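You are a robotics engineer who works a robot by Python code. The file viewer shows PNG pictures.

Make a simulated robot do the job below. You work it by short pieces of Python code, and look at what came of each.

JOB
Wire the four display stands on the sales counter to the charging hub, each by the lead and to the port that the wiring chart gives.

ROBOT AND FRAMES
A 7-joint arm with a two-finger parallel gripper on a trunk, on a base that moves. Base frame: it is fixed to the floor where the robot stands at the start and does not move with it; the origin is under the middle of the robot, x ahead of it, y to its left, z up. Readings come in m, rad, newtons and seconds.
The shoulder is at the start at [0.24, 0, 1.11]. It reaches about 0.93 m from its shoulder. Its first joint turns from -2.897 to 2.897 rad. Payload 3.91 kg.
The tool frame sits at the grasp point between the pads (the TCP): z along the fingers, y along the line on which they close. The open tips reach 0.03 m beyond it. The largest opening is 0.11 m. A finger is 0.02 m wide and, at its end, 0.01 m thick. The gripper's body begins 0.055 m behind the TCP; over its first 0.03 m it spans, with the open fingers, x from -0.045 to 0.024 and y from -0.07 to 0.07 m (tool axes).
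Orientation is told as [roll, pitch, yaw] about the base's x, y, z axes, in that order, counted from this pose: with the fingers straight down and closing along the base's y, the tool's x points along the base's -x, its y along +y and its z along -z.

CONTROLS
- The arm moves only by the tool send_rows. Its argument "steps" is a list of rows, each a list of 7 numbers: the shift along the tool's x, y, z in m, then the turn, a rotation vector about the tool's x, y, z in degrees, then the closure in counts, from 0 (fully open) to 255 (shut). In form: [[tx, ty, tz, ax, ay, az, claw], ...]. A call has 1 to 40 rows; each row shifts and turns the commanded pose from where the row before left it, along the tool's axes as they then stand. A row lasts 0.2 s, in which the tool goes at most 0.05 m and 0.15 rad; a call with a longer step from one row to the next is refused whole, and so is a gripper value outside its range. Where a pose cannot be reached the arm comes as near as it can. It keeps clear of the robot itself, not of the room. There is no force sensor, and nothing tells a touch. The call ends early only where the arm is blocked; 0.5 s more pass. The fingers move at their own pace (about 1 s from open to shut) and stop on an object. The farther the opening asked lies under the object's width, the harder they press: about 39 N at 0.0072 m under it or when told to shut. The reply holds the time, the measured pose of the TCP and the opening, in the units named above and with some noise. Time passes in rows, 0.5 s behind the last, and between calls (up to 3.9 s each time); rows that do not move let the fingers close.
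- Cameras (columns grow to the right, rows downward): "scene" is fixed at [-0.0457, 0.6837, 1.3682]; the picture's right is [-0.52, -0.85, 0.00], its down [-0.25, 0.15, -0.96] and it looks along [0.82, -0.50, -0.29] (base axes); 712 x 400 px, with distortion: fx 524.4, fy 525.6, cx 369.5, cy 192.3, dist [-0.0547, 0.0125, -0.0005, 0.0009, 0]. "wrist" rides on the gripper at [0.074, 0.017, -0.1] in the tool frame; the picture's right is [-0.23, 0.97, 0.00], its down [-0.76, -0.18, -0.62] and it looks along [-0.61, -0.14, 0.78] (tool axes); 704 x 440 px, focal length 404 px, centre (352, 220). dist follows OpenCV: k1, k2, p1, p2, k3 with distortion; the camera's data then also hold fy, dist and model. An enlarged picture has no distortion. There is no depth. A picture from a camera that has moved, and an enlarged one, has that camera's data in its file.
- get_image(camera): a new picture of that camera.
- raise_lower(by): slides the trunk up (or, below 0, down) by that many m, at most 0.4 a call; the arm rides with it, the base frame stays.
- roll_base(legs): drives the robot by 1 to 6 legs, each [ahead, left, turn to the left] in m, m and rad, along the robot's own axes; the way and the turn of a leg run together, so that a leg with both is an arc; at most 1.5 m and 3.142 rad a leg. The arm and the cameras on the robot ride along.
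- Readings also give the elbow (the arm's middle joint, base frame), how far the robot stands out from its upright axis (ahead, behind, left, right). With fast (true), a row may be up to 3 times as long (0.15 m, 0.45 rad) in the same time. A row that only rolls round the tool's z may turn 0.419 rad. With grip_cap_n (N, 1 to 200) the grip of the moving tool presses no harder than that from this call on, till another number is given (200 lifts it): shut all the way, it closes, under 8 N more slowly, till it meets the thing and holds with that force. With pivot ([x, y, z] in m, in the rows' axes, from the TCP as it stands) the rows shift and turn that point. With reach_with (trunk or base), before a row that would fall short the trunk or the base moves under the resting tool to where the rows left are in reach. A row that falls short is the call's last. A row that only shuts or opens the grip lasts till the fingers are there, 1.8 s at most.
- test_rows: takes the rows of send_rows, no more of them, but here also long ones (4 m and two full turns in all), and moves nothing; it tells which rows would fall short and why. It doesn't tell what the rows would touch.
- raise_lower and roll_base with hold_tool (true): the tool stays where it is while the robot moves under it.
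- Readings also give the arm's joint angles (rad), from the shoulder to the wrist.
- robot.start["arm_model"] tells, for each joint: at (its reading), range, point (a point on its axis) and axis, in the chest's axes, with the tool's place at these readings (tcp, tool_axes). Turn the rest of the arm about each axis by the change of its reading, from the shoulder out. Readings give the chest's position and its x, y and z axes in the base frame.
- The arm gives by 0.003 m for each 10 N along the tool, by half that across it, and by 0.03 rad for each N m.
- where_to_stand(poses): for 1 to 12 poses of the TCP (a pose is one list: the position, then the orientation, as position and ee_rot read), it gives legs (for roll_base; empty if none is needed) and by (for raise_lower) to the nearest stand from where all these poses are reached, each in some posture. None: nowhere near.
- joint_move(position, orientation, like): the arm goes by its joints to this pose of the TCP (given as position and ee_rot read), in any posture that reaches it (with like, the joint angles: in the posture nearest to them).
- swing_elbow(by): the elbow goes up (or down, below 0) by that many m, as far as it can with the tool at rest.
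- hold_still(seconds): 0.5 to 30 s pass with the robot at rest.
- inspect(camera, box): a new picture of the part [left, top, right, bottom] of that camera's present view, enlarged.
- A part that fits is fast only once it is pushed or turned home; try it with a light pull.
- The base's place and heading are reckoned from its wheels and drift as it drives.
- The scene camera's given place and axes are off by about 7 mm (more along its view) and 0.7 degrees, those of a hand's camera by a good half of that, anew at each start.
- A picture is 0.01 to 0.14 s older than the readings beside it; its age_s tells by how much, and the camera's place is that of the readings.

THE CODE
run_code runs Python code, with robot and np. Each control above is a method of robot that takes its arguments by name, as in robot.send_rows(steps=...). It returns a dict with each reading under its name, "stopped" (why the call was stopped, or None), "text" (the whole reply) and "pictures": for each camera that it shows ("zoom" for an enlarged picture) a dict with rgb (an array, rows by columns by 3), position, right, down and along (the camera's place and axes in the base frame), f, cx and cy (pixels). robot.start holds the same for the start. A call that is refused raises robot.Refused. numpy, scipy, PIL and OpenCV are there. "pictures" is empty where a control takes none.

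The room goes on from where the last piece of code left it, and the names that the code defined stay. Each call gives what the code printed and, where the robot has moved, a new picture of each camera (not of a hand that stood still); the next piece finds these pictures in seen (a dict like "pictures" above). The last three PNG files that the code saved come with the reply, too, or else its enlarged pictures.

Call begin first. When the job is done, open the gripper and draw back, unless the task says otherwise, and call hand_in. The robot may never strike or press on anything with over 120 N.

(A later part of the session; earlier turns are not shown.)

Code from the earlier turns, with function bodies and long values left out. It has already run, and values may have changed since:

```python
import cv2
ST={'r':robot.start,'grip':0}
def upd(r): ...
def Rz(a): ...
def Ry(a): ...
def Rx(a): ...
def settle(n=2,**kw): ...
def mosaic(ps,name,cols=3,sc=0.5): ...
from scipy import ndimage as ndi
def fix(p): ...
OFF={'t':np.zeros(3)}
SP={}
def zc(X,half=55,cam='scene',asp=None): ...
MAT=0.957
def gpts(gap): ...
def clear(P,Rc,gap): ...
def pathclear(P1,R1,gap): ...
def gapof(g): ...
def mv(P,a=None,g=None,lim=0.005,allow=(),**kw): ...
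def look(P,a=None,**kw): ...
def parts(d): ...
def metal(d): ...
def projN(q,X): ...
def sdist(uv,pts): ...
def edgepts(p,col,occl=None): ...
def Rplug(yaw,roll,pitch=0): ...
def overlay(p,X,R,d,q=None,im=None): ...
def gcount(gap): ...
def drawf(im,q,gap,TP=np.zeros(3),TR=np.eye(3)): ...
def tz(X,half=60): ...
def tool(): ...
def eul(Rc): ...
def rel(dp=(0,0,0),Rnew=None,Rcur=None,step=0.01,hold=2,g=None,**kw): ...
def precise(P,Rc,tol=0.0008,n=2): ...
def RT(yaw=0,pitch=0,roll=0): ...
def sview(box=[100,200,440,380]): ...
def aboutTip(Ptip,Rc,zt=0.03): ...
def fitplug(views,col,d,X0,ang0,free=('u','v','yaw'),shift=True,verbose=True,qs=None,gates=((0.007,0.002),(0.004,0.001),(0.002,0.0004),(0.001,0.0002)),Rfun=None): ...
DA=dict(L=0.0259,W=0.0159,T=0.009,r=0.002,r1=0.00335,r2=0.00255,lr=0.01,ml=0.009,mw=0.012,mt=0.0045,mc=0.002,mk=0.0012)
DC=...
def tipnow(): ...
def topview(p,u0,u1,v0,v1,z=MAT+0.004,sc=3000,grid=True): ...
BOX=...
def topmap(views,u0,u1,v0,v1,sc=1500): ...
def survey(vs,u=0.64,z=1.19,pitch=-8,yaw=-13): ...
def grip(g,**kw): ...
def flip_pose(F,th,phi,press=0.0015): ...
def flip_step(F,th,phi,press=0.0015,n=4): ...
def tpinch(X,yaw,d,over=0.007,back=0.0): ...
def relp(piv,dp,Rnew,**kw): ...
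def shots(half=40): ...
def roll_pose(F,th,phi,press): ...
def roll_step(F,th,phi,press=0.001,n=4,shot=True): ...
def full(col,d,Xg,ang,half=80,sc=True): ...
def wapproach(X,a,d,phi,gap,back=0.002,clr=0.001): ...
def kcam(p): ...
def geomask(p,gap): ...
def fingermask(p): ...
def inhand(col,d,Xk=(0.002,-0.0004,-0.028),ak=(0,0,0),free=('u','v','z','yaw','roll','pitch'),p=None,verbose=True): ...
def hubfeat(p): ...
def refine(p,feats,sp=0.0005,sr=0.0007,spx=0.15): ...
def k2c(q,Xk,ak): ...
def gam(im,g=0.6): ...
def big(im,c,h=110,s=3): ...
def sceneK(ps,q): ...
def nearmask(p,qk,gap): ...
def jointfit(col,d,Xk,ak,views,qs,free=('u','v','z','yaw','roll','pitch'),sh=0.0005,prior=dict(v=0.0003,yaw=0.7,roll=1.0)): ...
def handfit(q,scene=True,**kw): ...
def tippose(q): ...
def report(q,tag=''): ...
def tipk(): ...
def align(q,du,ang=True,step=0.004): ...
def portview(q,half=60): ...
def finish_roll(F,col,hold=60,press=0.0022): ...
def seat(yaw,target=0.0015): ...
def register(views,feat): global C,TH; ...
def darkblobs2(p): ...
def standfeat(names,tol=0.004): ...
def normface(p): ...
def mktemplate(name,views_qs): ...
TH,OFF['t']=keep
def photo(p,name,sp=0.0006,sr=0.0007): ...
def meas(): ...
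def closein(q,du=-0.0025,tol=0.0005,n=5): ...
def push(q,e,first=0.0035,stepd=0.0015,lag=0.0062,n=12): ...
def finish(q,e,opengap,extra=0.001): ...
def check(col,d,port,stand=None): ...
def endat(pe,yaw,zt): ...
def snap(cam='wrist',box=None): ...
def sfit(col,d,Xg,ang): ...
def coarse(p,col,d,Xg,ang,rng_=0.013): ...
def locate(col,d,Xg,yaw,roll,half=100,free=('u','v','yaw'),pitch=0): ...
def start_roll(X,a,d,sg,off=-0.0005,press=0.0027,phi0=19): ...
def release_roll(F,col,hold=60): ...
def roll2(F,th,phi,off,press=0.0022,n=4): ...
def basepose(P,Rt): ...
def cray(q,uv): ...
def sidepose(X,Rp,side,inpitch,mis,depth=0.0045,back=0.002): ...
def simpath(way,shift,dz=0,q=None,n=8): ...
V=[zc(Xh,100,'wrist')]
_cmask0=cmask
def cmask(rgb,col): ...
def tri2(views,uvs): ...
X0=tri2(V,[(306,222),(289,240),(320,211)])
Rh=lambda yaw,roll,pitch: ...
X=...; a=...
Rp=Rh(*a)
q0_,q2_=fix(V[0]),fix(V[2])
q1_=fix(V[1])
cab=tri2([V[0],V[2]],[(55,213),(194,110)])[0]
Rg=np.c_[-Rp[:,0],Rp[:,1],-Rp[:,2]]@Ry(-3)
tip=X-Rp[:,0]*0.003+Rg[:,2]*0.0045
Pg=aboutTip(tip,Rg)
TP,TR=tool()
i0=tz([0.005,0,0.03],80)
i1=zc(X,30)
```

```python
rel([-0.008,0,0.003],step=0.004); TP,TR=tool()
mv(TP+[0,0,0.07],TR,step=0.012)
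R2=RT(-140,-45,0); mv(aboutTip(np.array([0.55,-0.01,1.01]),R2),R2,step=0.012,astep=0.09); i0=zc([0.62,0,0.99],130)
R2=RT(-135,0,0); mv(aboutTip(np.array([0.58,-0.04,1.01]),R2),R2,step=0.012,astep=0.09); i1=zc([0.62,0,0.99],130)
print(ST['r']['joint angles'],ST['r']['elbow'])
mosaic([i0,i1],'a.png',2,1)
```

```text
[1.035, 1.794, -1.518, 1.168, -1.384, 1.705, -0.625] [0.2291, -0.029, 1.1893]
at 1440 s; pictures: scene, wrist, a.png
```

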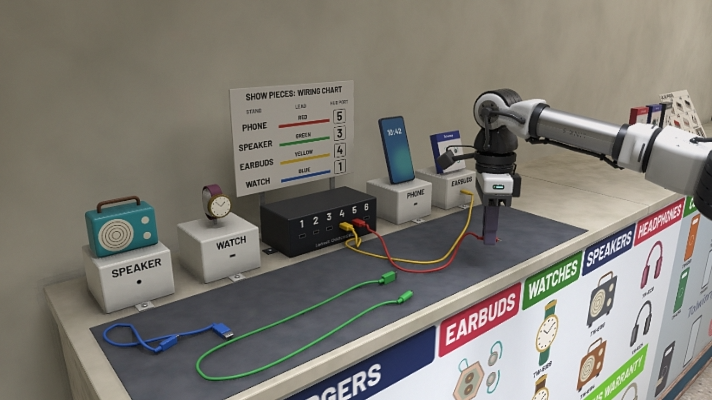

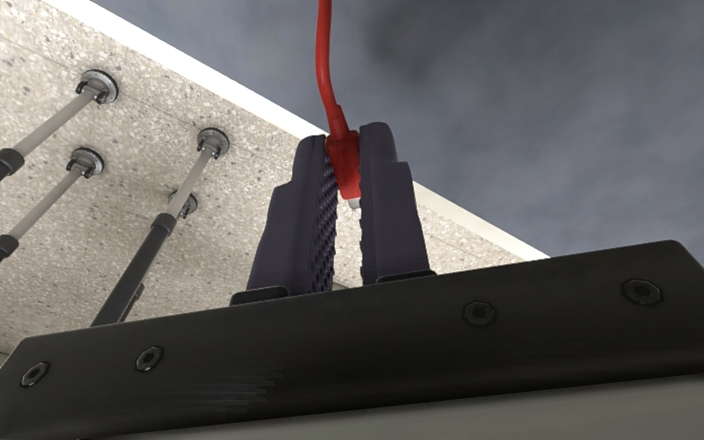

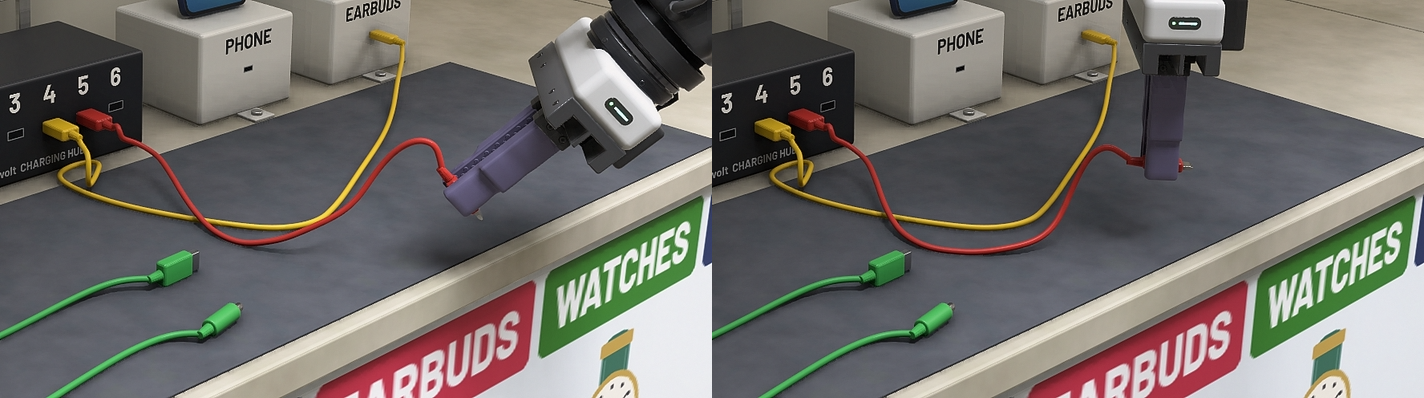

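```python
R2=RT(-100); mv(aboutTip(np.array([0.63,-0.09,1.01]),R2),R2,step=0.012)
def baseto(x,y,h,**kw):
    x0,y0,h0=ST['r']['robot x, y, heading']; d=Rz(np.degrees(h0))[:2,:2].T@[x-x0,y-y0]
    r=upd(robot.roll_base(legs=[[float(d[0]),float(d[1]),float(h-h0)]],**kw)); print(r['stopped'],r['robot x, y, heading'],r['joint angles']); return r
baseto(0.03,0.119,0.158,hold_tool=True)
R2=RT(-50); mv(aboutTip(np.array([0.70,-0.135,1.005]),R2),R2,step=0.012)
R2=RT(0); look(aboutTip(np.array([0.77,-0.131,0.998]),R2),R2,step=0.012); V=[ST['w']]
H=dict(col='r',d=DC,Xk=np.array([0.003,-0.0004,-0.026]),ak=np.array([0,0,3.]),port=SP['phone'],pw=(0.0047,0.0018),stand='phone')
tool(); ims=handfit(fix(ST['w']),sh=0.0015); mosaic(ims+[zc([0.74,-0.06,0.99],130)],'a.png',2,1)
```

```text
None [0.0309, 0.1151, 0.15] [1.606, 1.787, -1.318, 2.086, -1.253, 1.681, -0.871]
inhand [  2.5  -0.5 -25.3] [-0.3  0.   4. ] shift [-2.2  0.4] n [86, 62] tip [ 21.9  -0.6 -26.6] sd tipz 0.51
at 1452 s; pictures: scene, wrist, a.png
```

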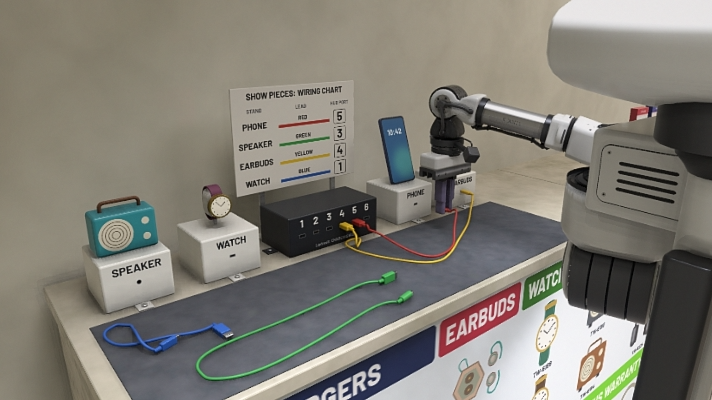

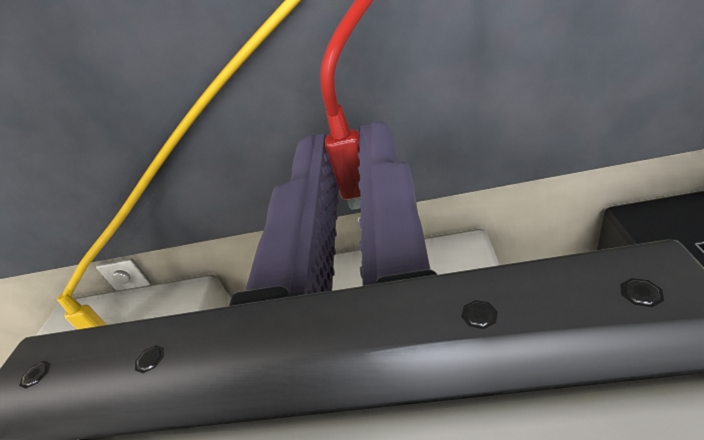

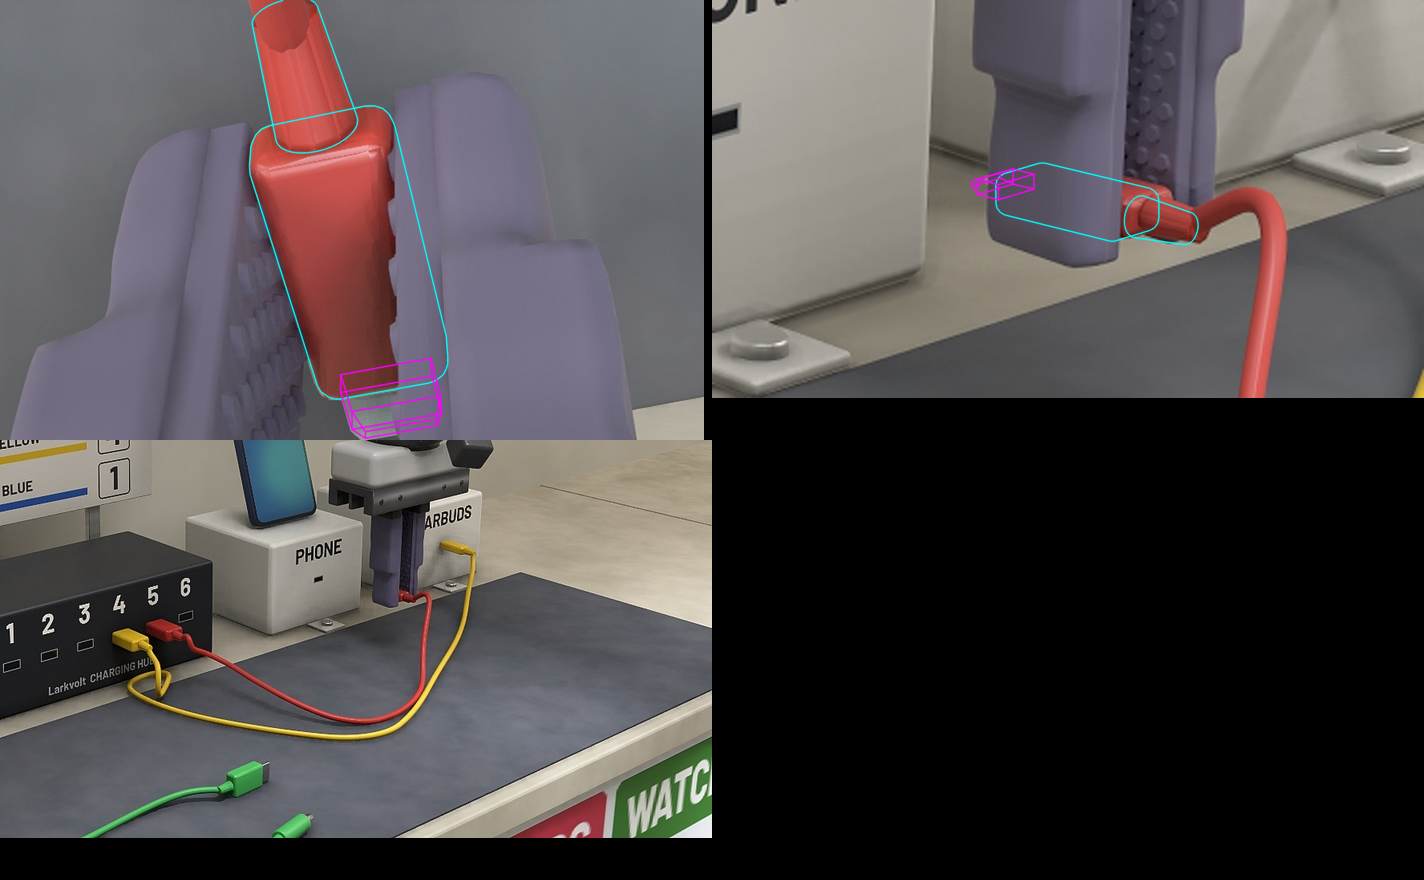

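```python
V=[]
for u,v,z,pt in ((0.80,-0.085,1.0,14),(0.805,-0.10,0.995,18),(0.80,-0.175,1.0,14),(0.81,-0.185,0.995,10)):
    R2=RT(0,pt); V.append(look(aboutTip(np.array([u,v,z]),R2),R2,step=0.015))
print([[f[2] for f in standfeat(['phone'],tol=0.006)(p)] for p in V])
mosaic([p['rgb'] for p in V],'a.png',2,1)
```

```text
[[], [], ['pport', 'p1', 'p2', 'p3', 'p4'], ['pport']]
at 1459 s; pictures: scene, wrist, a.png
```

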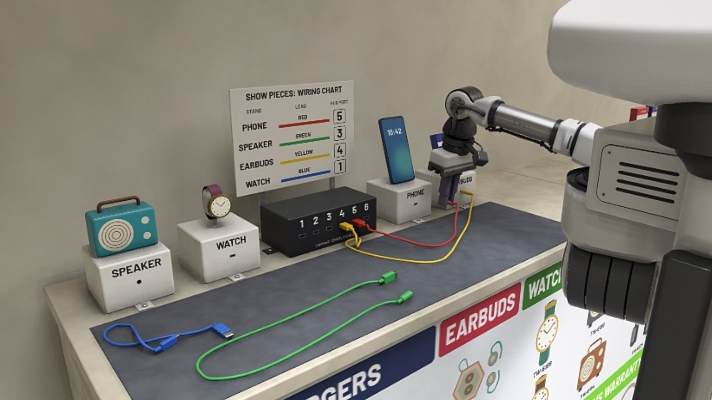

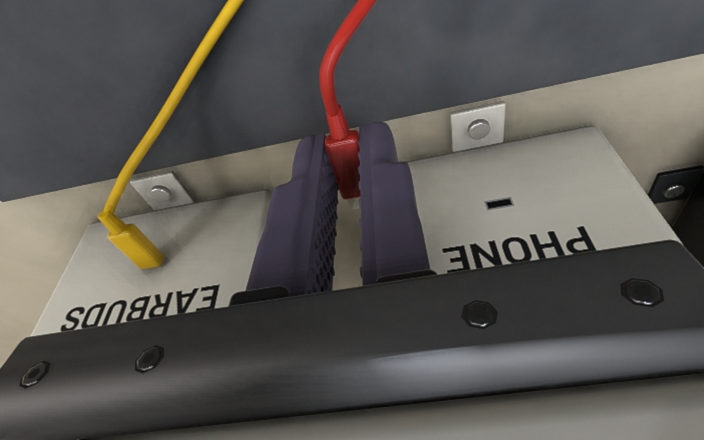

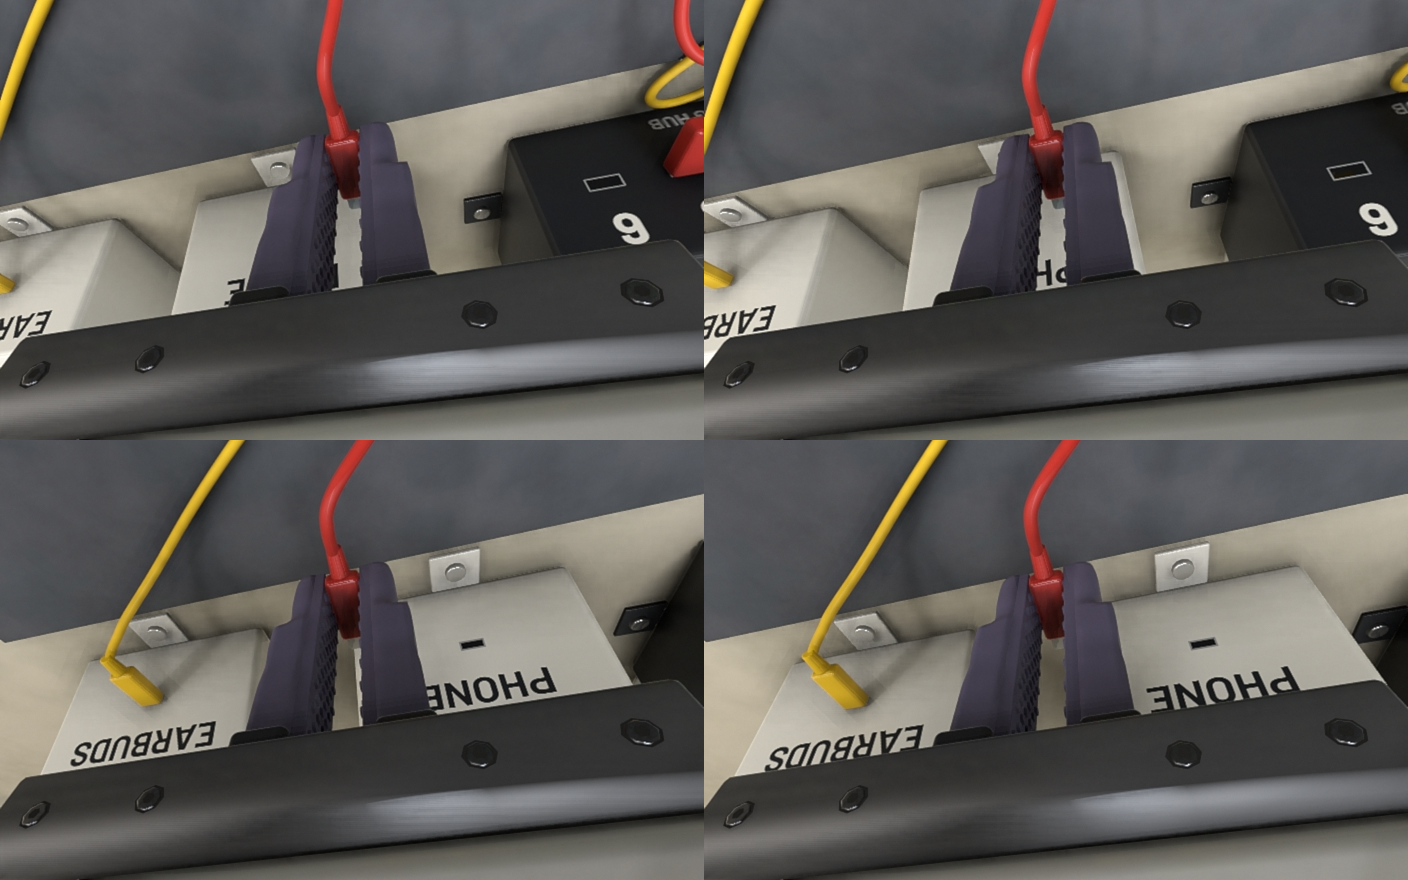

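```python
for u,v,z,pt in ((0.805,-0.19,1.0,22),(0.79,-0.185,1.01,25)):
    R2=RT(0,pt); V.append(look(aboutTip(np.array([u,v,z]),R2),R2,step=0.015))
def allfeat(names):
    return lambda p: standfeat(names,tol=0.005)(p)+hubfeat(p)
print([[f[2] for f in allfeat(['phone','ear'])(p)] for p in V])
register(V,allfeat(['phone','ear'])); register(V,allfeat(['phone','ear'])); print(OFF,TH)
R2=RT(0); mv(aboutTip(np.array([0.795,-0.16,0.997]),R2),R2,step=0.015); look(aboutTip(np.array([0.805,-0.1313,0.992]),R2),R2,step=0.015)
q=fix(ST['w']); report(q); align(q,-0.013); q=meas(); ims=handfit(q); report(q); mosaic(ims+[portview(q)],'a.png',2,1)
```

```text
[['e1', 'p6', 'd6'], ['p6', 'd6'], ['pport', 'p1', 'p2', 'p3', 'p4', 'e1', 'e2', 'e3', 'e4', 'e5', 'e6'], ['pport'], ['pport', 'p1', 'p2', 'p3', 'p4', 'p5', 'e2', 'e3'], ['pport', 'p1', 'p2', 'p3', 'p4', 'p5', 'e2', 'e3', 'e4', 'e5', 'e6', 'e7']]
feats [3, 2, 11, 1, 8, 12] shift mm [-2.5 -1.5  0.2] yaw deg -0.28 sd [0.0003 0.0003 0.0002 0.001 ]
feats [3, 5, 12, 1, 12, 12] shift mm [-0.7 -0.3  0.3] yaw deg 0.02 sd [0.0003 0.0002 0.0002 0.0007]
{'t': array([-0.0029,  0.0022,  0.0007])} 9.222174241939829
 tip-port mm [-22.76   0.98   1.07] roll/pitch/yaw [0.3 4.  0. ] None gap 0.0108
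inhand [  2.4  -0.5 -25.2] [0.1 0.1 4.3] shift [0.2 0. ] n [86, 47] tip [ 21.8  -0.4 -26.7] sd tipz 0.38
 tip-port mm [-11.82  -0.23  -0.7 ] roll/pitch/yaw [-0.4  0.3  0.2] dark 150 rms 0.031 dx [ 0.9 -0.4 -0.1] gap 0.0108
at 1466 s; pictures: scene, wrist, a.png
```

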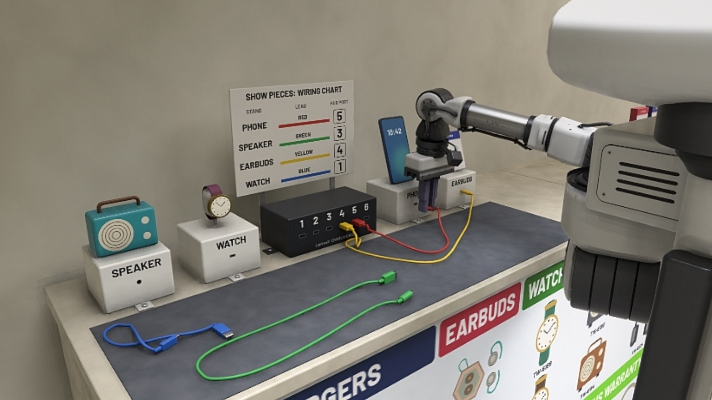

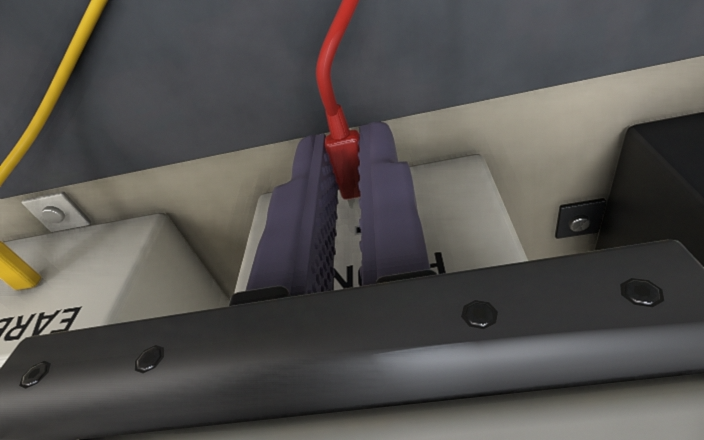

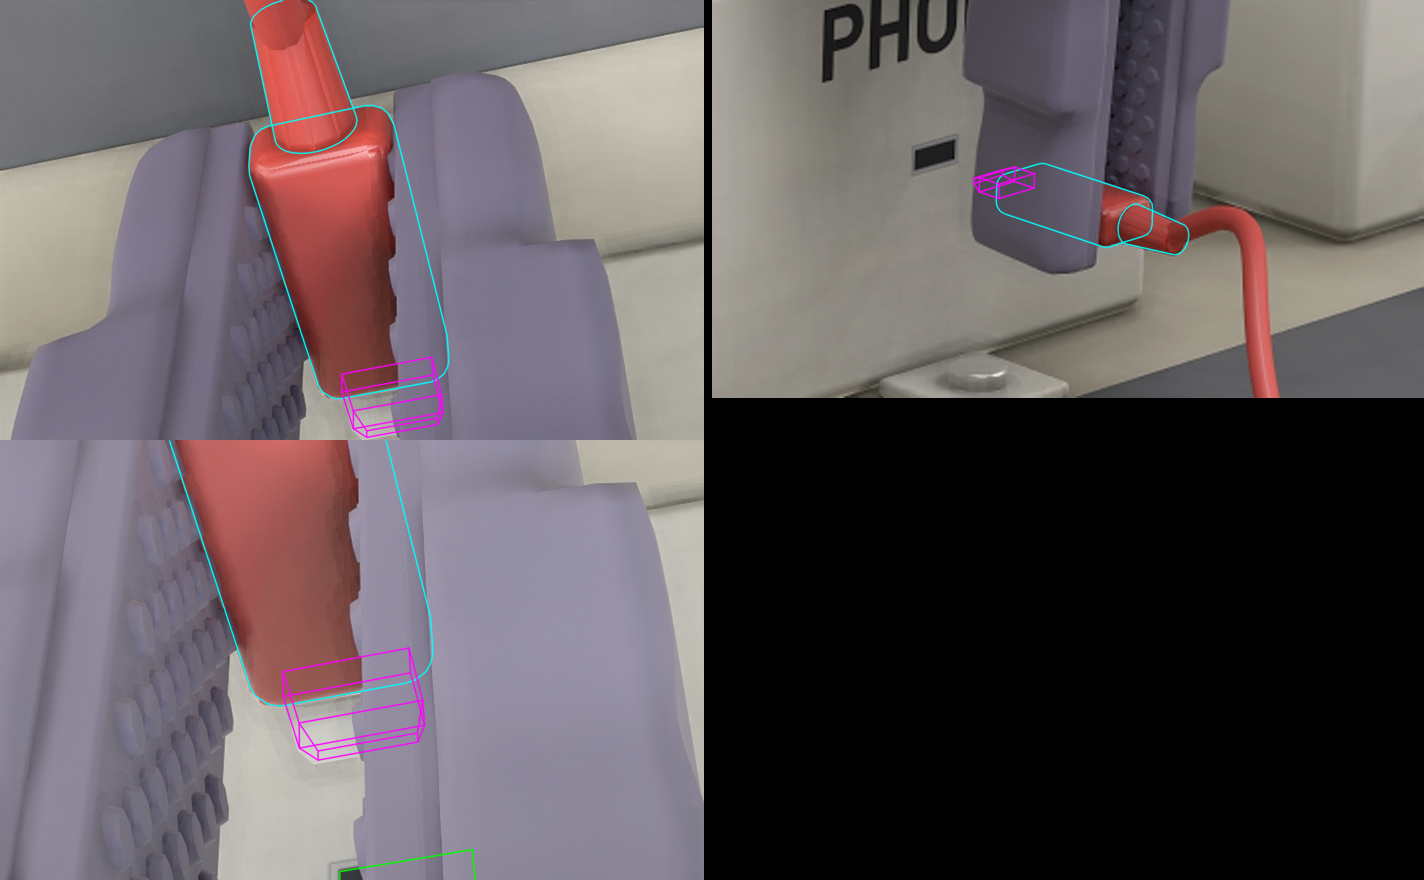

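```python
align(q,-0.009); q=meas(); ims=handfit(q); report(q)
q,e=closein(q); print({k:round(float(v),4) for k,v in clear(q['TP']+[0.012,0,0],q['TR'],0.02).items() if k[1].startswith('phone')})
mosaic([portview(q),zc(SP['phone']+[-0.008,0,0],22)],'a.png',2,1)
```

```text
inhand [  2.4  -0.5 -25.2] [-0.   0.1  4.6] shift [0.1 0. ] n [85, 46] tip [ 21.8  -0.5 -26.7] sd tipz 0.38
 tip-port mm [-8.76 -0.39 -0.91] roll/pitch/yaw [0.1 0.2 0.1] dark 240 rms 0.033 dx [ 1.3 -0.5 -0.1] gap 0.0108
 tip-port mm [-6.11  0.43  1.  ] roll/pitch/yaw [ 0.2  0.2 -0.3] dark 262 rms 0.034 dx [ 0.9  0.2 -0.3] gap 0.0108
 tip-port mm [-2.35 -0.1  -0.2 ] roll/pitch/yaw [ 0.2  0.2 -0.3] dark 292 rms 0.032 dx [ 1.  -0.8 -0.1] gap 0.0108
{('cam', 'phone'): 0.098, ('back', 'phone'): 0.0908, ('finger', 'phone'): 0.002, ('body', 'phone'): 0.0437, ('cam', 'phoneitem'): 0.118, ('back', 'phoneitem'): 0.015, ('finger', 'phoneitem'): 0.0482, ('body', 'phoneitem'): 0.0164}
at 1469 s; pictures: scene, wrist, a.png
```

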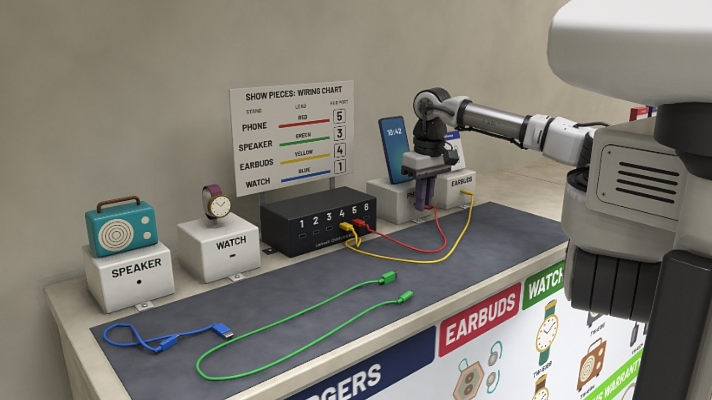

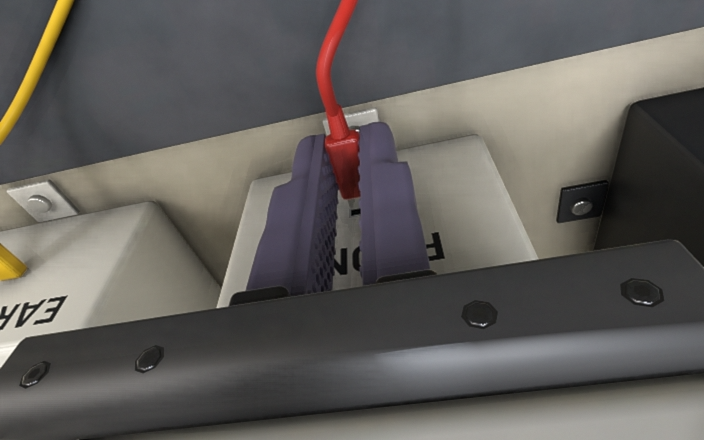

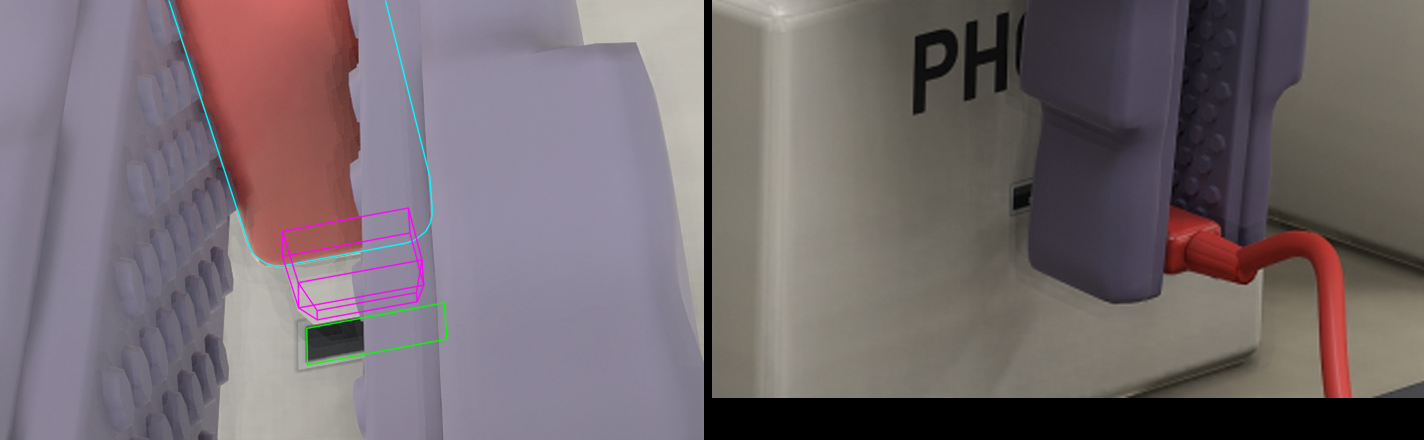

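```python
q,e=push(q,e)
mosaic([portview(q),zc(SP['phone']+[-0.008,0,0],22)],'a.png',2,1)
```

```text
cmd 1.2 tip-port mm [ 0.44 -0.53 -0.36] roll/pitch/yaw [ 0.1  0.6 -0.4] dark 337 rms 0.052 dx [ 1.3 -1.   0.1] gap 0.0108
cmd 2.7 tip-port mm [ 1.24 -0.41 -0.47] roll/pitch/yaw [ 0.1  0.6 -0.4] dark 345 rms 0.053 dx [ 0.6 -0.3 -0.3] gap 0.0108
cmd 4.2 tip-port mm [ 1.8  -0.43 -0.54] roll/pitch/yaw [ 0.1  0.7 -0.4] dark 332 rms 0.058 dx [ 0.4 -0.3 -0.5] gap 0.0108
cmd 5.7 tip-port mm [ 2.52 -0.26 -0.54] roll/pitch/yaw [ 0.1  0.7 -0.5] dark 321 rms 0.062 dx [ 0.4 -0.7 -0.6] gap 0.0108
cmd 7.2 tip-port mm [ 2.22 -0.33  0.3 ] roll/pitch/yaw [ 0.2  1.  -0.4] dark 161 rms 0.063 dx [ 0.7 -0.6  0.6] gap 0.0108
cmd 8.7 tip-port mm [ 2.55 -0.32  0.35] roll/pitch/yaw [ 0.1  0.9 -0.3] dark 160 rms 0.068 dx [ 0.7 -0.7  0.6] gap 0.0108
at 1475 s; pictures: scene, wrist, a.png
```

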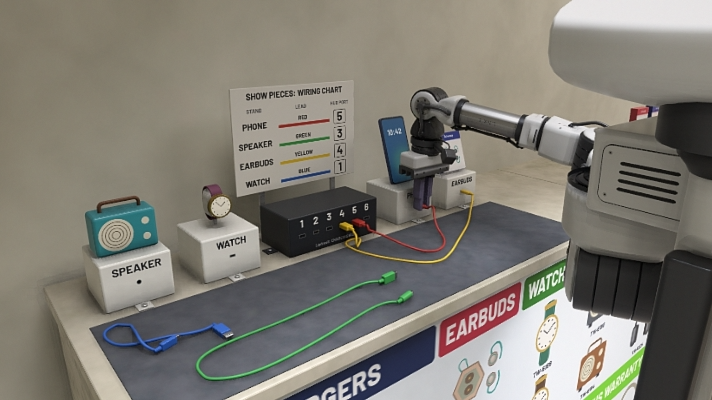

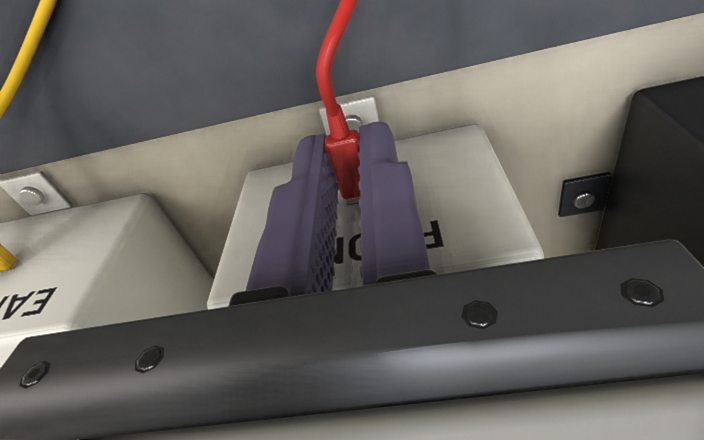

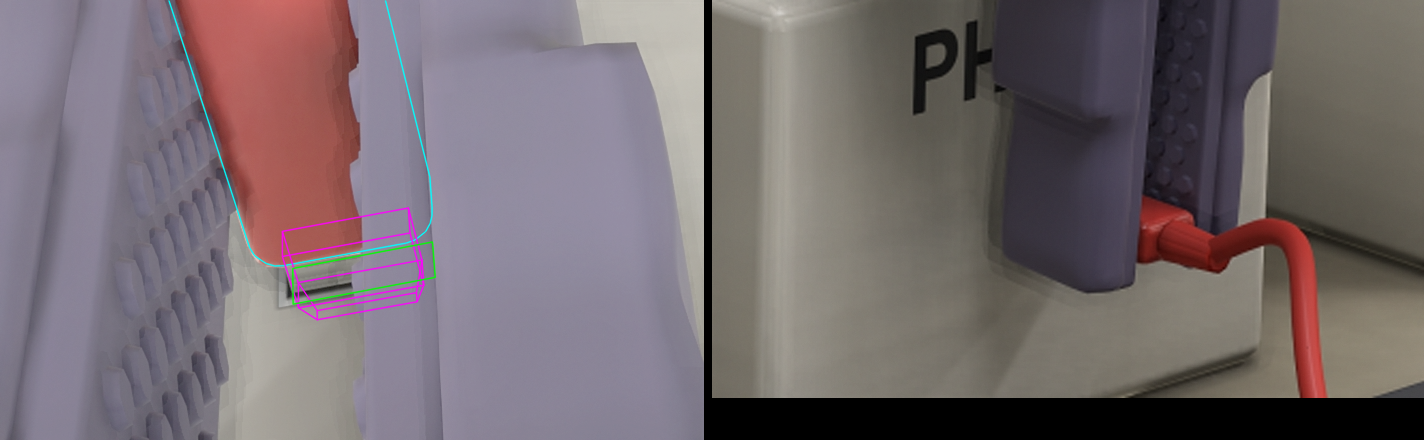

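```python
ims=[]
for dz in (0.0005,0.0002,0):
    rel([0.0012,0.0002 if dz else 0,dz],step=0.0006); H['cmd']+=0.0012; q=meas(); e,_=report(q,'cmd %.1f'%(H['cmd']*1e3)); print('  arm',np.round((tippose(fix(ST['w']))[0]-H['port'])*1e3,2)); ims.append(portview(q))
mosaic(ims+[zc(SP['phone']+[-0.008,0,0],22)],'a.png',2,1)
```

```text
cmd 9.9 tip-port mm [ 6.92 -0.14 -0.95] roll/pitch/yaw [ 0.1  0.8 -0.4] dark 170 rms 0.023 dx [0.4 0.3 0.5] gap 0.0108
  arm [ 6.52 -0.47 -1.41]
cmd 11.1 tip-port mm [ 7.05 -0.15 -0.86] roll/pitch/yaw [-0.1  1.  -0.4] dark 169 rms 0.022 dx [0.2 0.2 0.2] gap 0.0108
  arm [ 6.82 -0.35 -1.1 ]
cmd 12.3 tip-port mm [ 6.97 -0.1  -0.78] roll/pitch/yaw [-0.   1.2 -0.5] dark 160 rms 0.023 dx [ 0.9 -0.7  0.8] gap 0.0108
  arm [ 6.06  0.65 -1.63]
at 1478 s; pictures: scene, wrist, a.png
```

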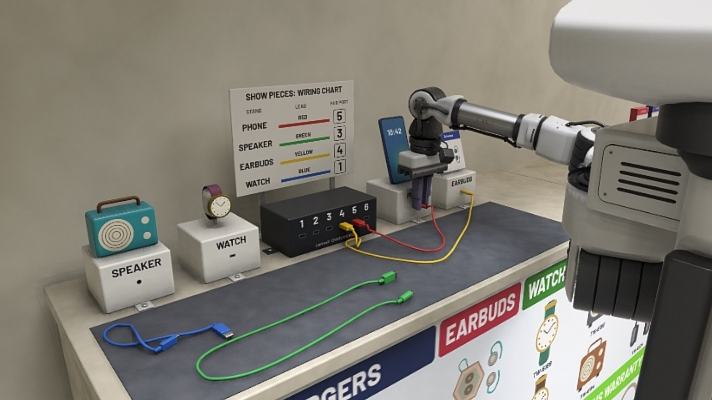

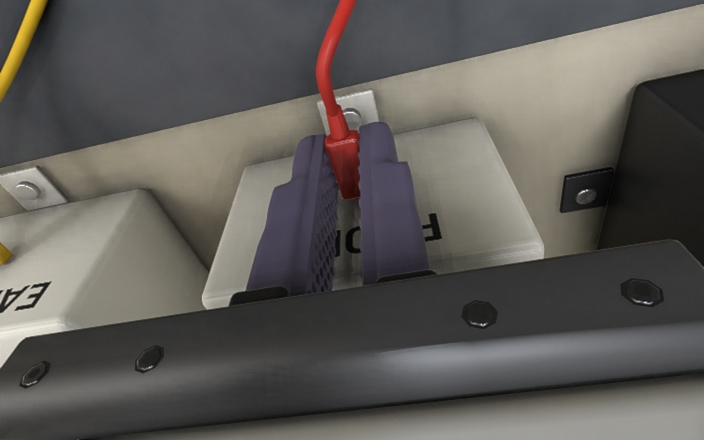

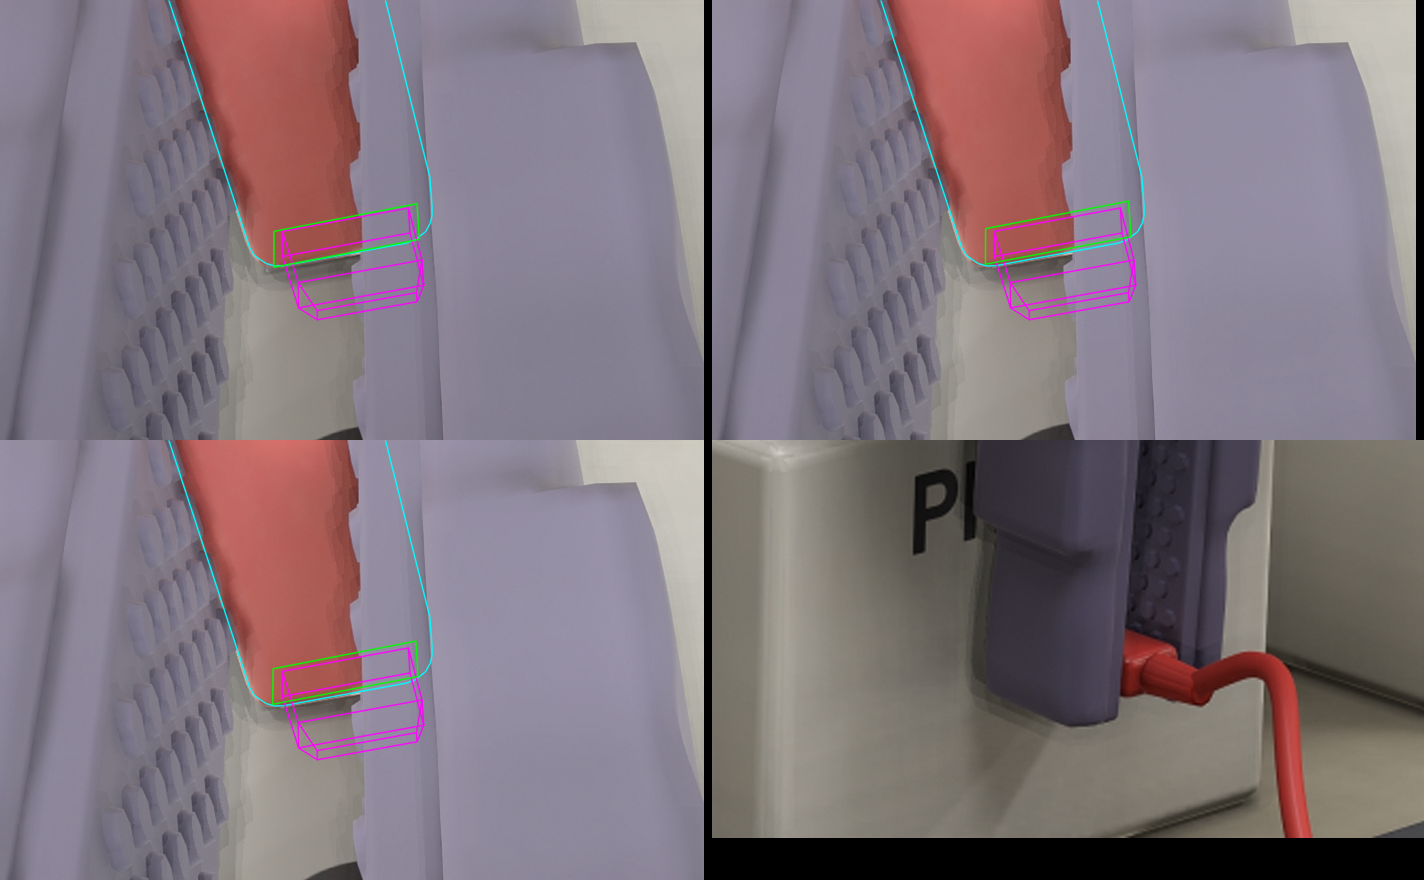

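```python
mosaic(finish(q,e,0.019,extra=0),'a.png',2,1)
```

```text
eased tip-port mm [ 6.98 -0.11 -0.7 ] roll/pitch/yaw [ 0.1  0.3 -0.4] dark 169 rms 0.022 dx [0.3 0.  0.2] gap 0.0108
pull tip-port mm [ 7.   -0.12 -0.7 ] roll/pitch/yaw [ 0.1  0.3 -0.4] dark 172 rms 0.022 dx [0.2 0.1 0.3] gap 0.0108
gap [0.019, 0.019]
gap [0.0697, 0.0697]
r X [ 0.837  -0.1313  0.9945] yaw/roll/pitch [0. 0. 0.] {} rms mm 0.102 [331] []
body front to face mm -0.13 dark 984 rms 0.034 dx [ 1.  -1.6 -0.2]
at 1488 s; pictures: scene, wrist, a.png
```

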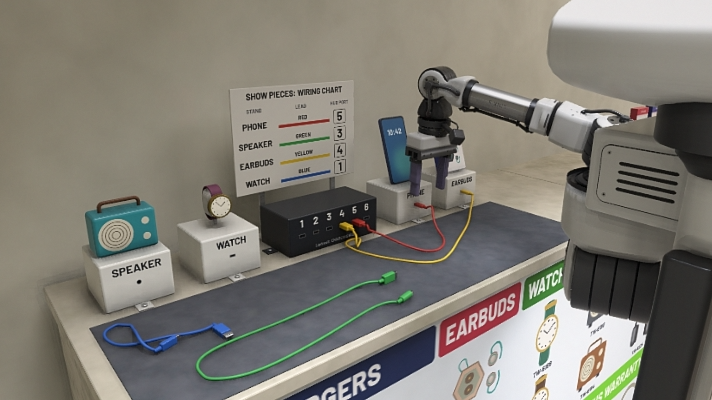

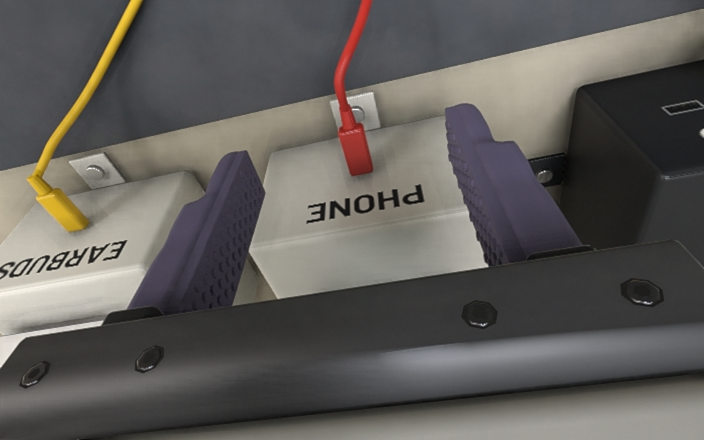

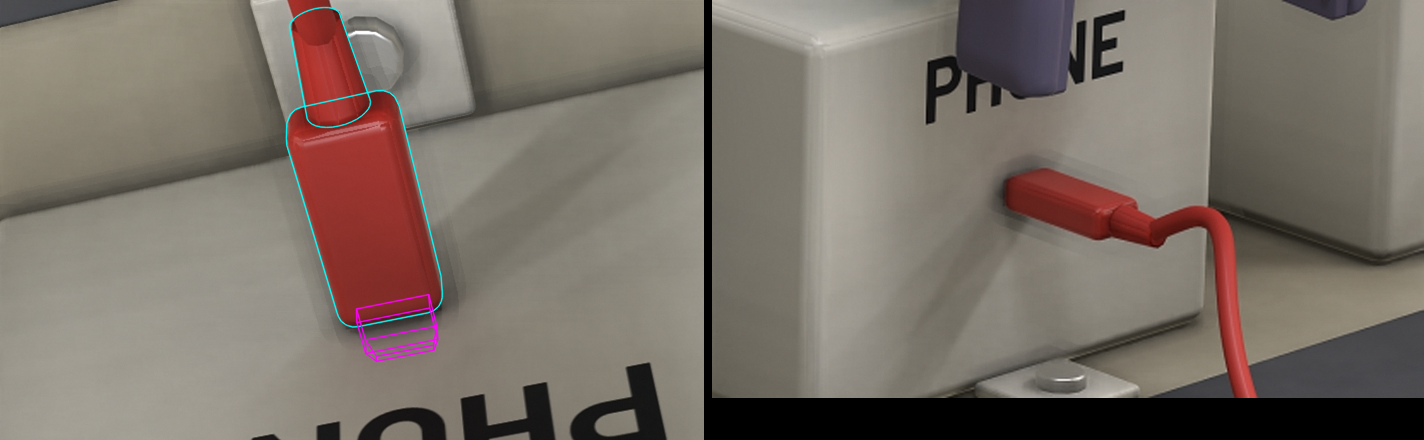

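```python
mv([0.76,-0.13,1.10],(0,0,0)); grip(0); mv([0.68,0.1,1.16],(-13,-8,0))
p1=look([0.70,0.47,1.13],(-13,-12,0))
mosaic([topview(p1,0.6,0.86,0.36,0.6),zc([0.73,0.48,0.96],70)],'a.png',2,1)
```

```text
gap [0.1095, 0.1095]
at 1497 s; pictures: scene, wrist, a.png
```

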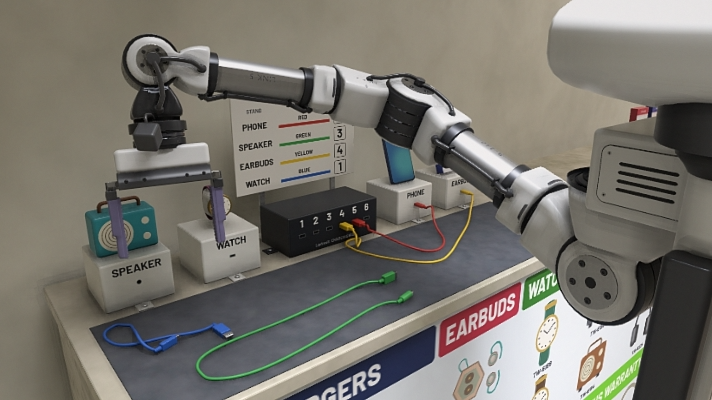

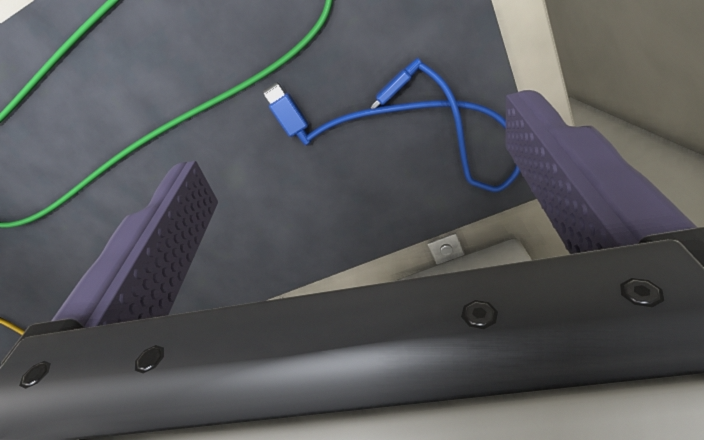

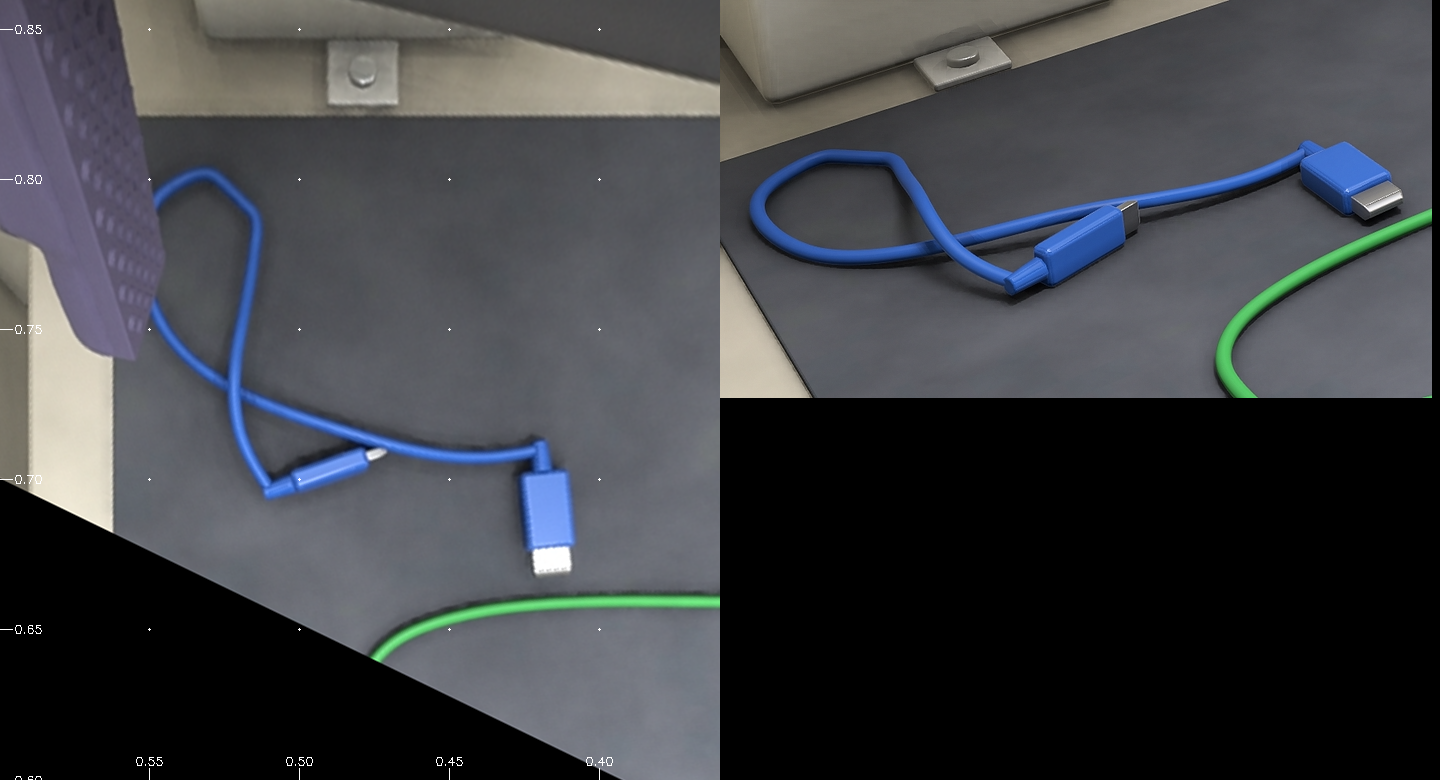

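```python
grip(gcount(0.04))
mv([0.69,0.417,1.08],(-95,0,0)); look([0.69,0.417,1.02],(-177,0,0)); print(ST['r']['joint angles'])
X,a,im=locate('b',DA,[0.69,0.417,MAT+DA['T']/2],-177,0)
X2,a2,im2=full('b',DA,X,a)
mosaic([im]+im2,'a.png',2,1)
```

```text
gap [0.0396, 0.0396]
[0.232, 1.881, -1.539, 1.735, -1.258, 1.555, 1.445]
b X [0.6972 0.4191 0.9615] yaw/roll/pitch [-174.3    0.     0. ] {} rms mm 0.344 [155] []
b X [0.6872 0.4185 0.9592] yaw/roll/pitch [-174.6   -1.4   -0.4] {} rms mm 0.233 [409, 191] [1.  3.3]
at 1506 s; pictures: scene, wrist, a.png
```

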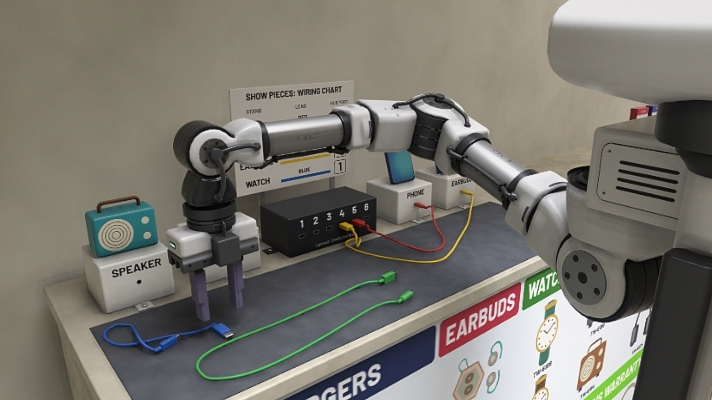

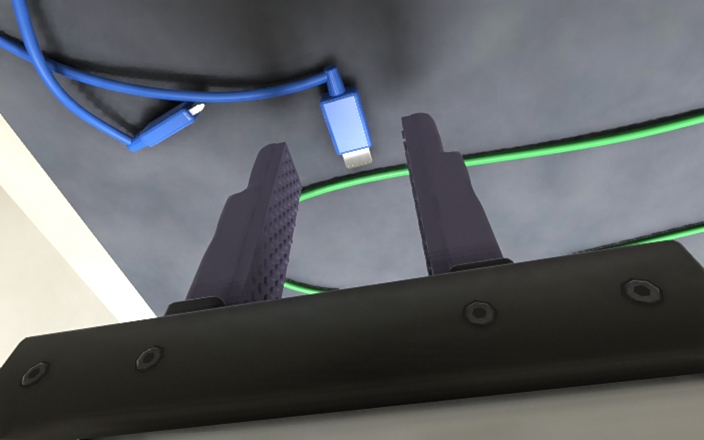

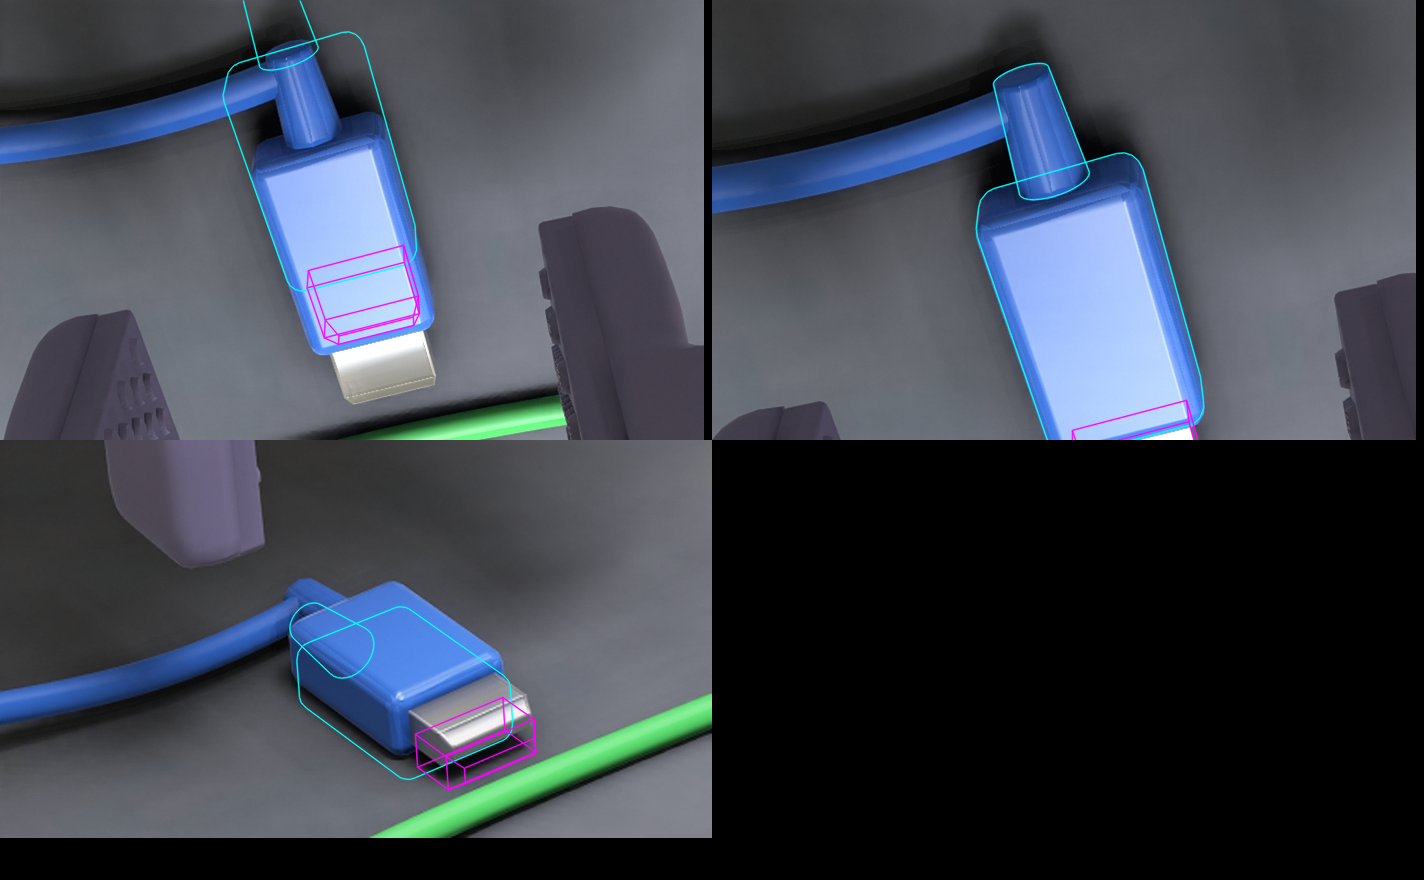

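```python
p=zc([0.688,0.4185,MAT+0.0045],100,'wrist')
X,a,_=fitplug([p],'b',DA,np.array([0.6885,0.4185,MAT+DA['T']/2]),[-174.6,0,0],gates=((0.002,0.0004),(0.001,0.0002)))
im=overlay(p,X,Rplug(*a),DA)
P,Rt=wapproach(X,a,DA,0,0.023,back=0.002,clr=0.002)
mosaic([im,tz([0.005,0,0.03],90),zc(X,30)],'a.png',2,1)
```

```text
b X [0.6883 0.4183 0.9615] yaw/roll/pitch [-174.6    0.     0. ] {} rms mm 0.181 [346] []
tip below centre mm 2.5
gap [0.0228, 0.0228]
tool [0.6904 0.4189 1.0047] [   0.04    0.06 -174.46] err mm [-0.2 -0.4 -0.7]
tool [0.6899 0.4192 0.9903] [   0.08   -0.03 -175.04] err mm [ 0.4 -0.7 -1.3]
at 1511 s; pictures: scene, wrist, a.png
```

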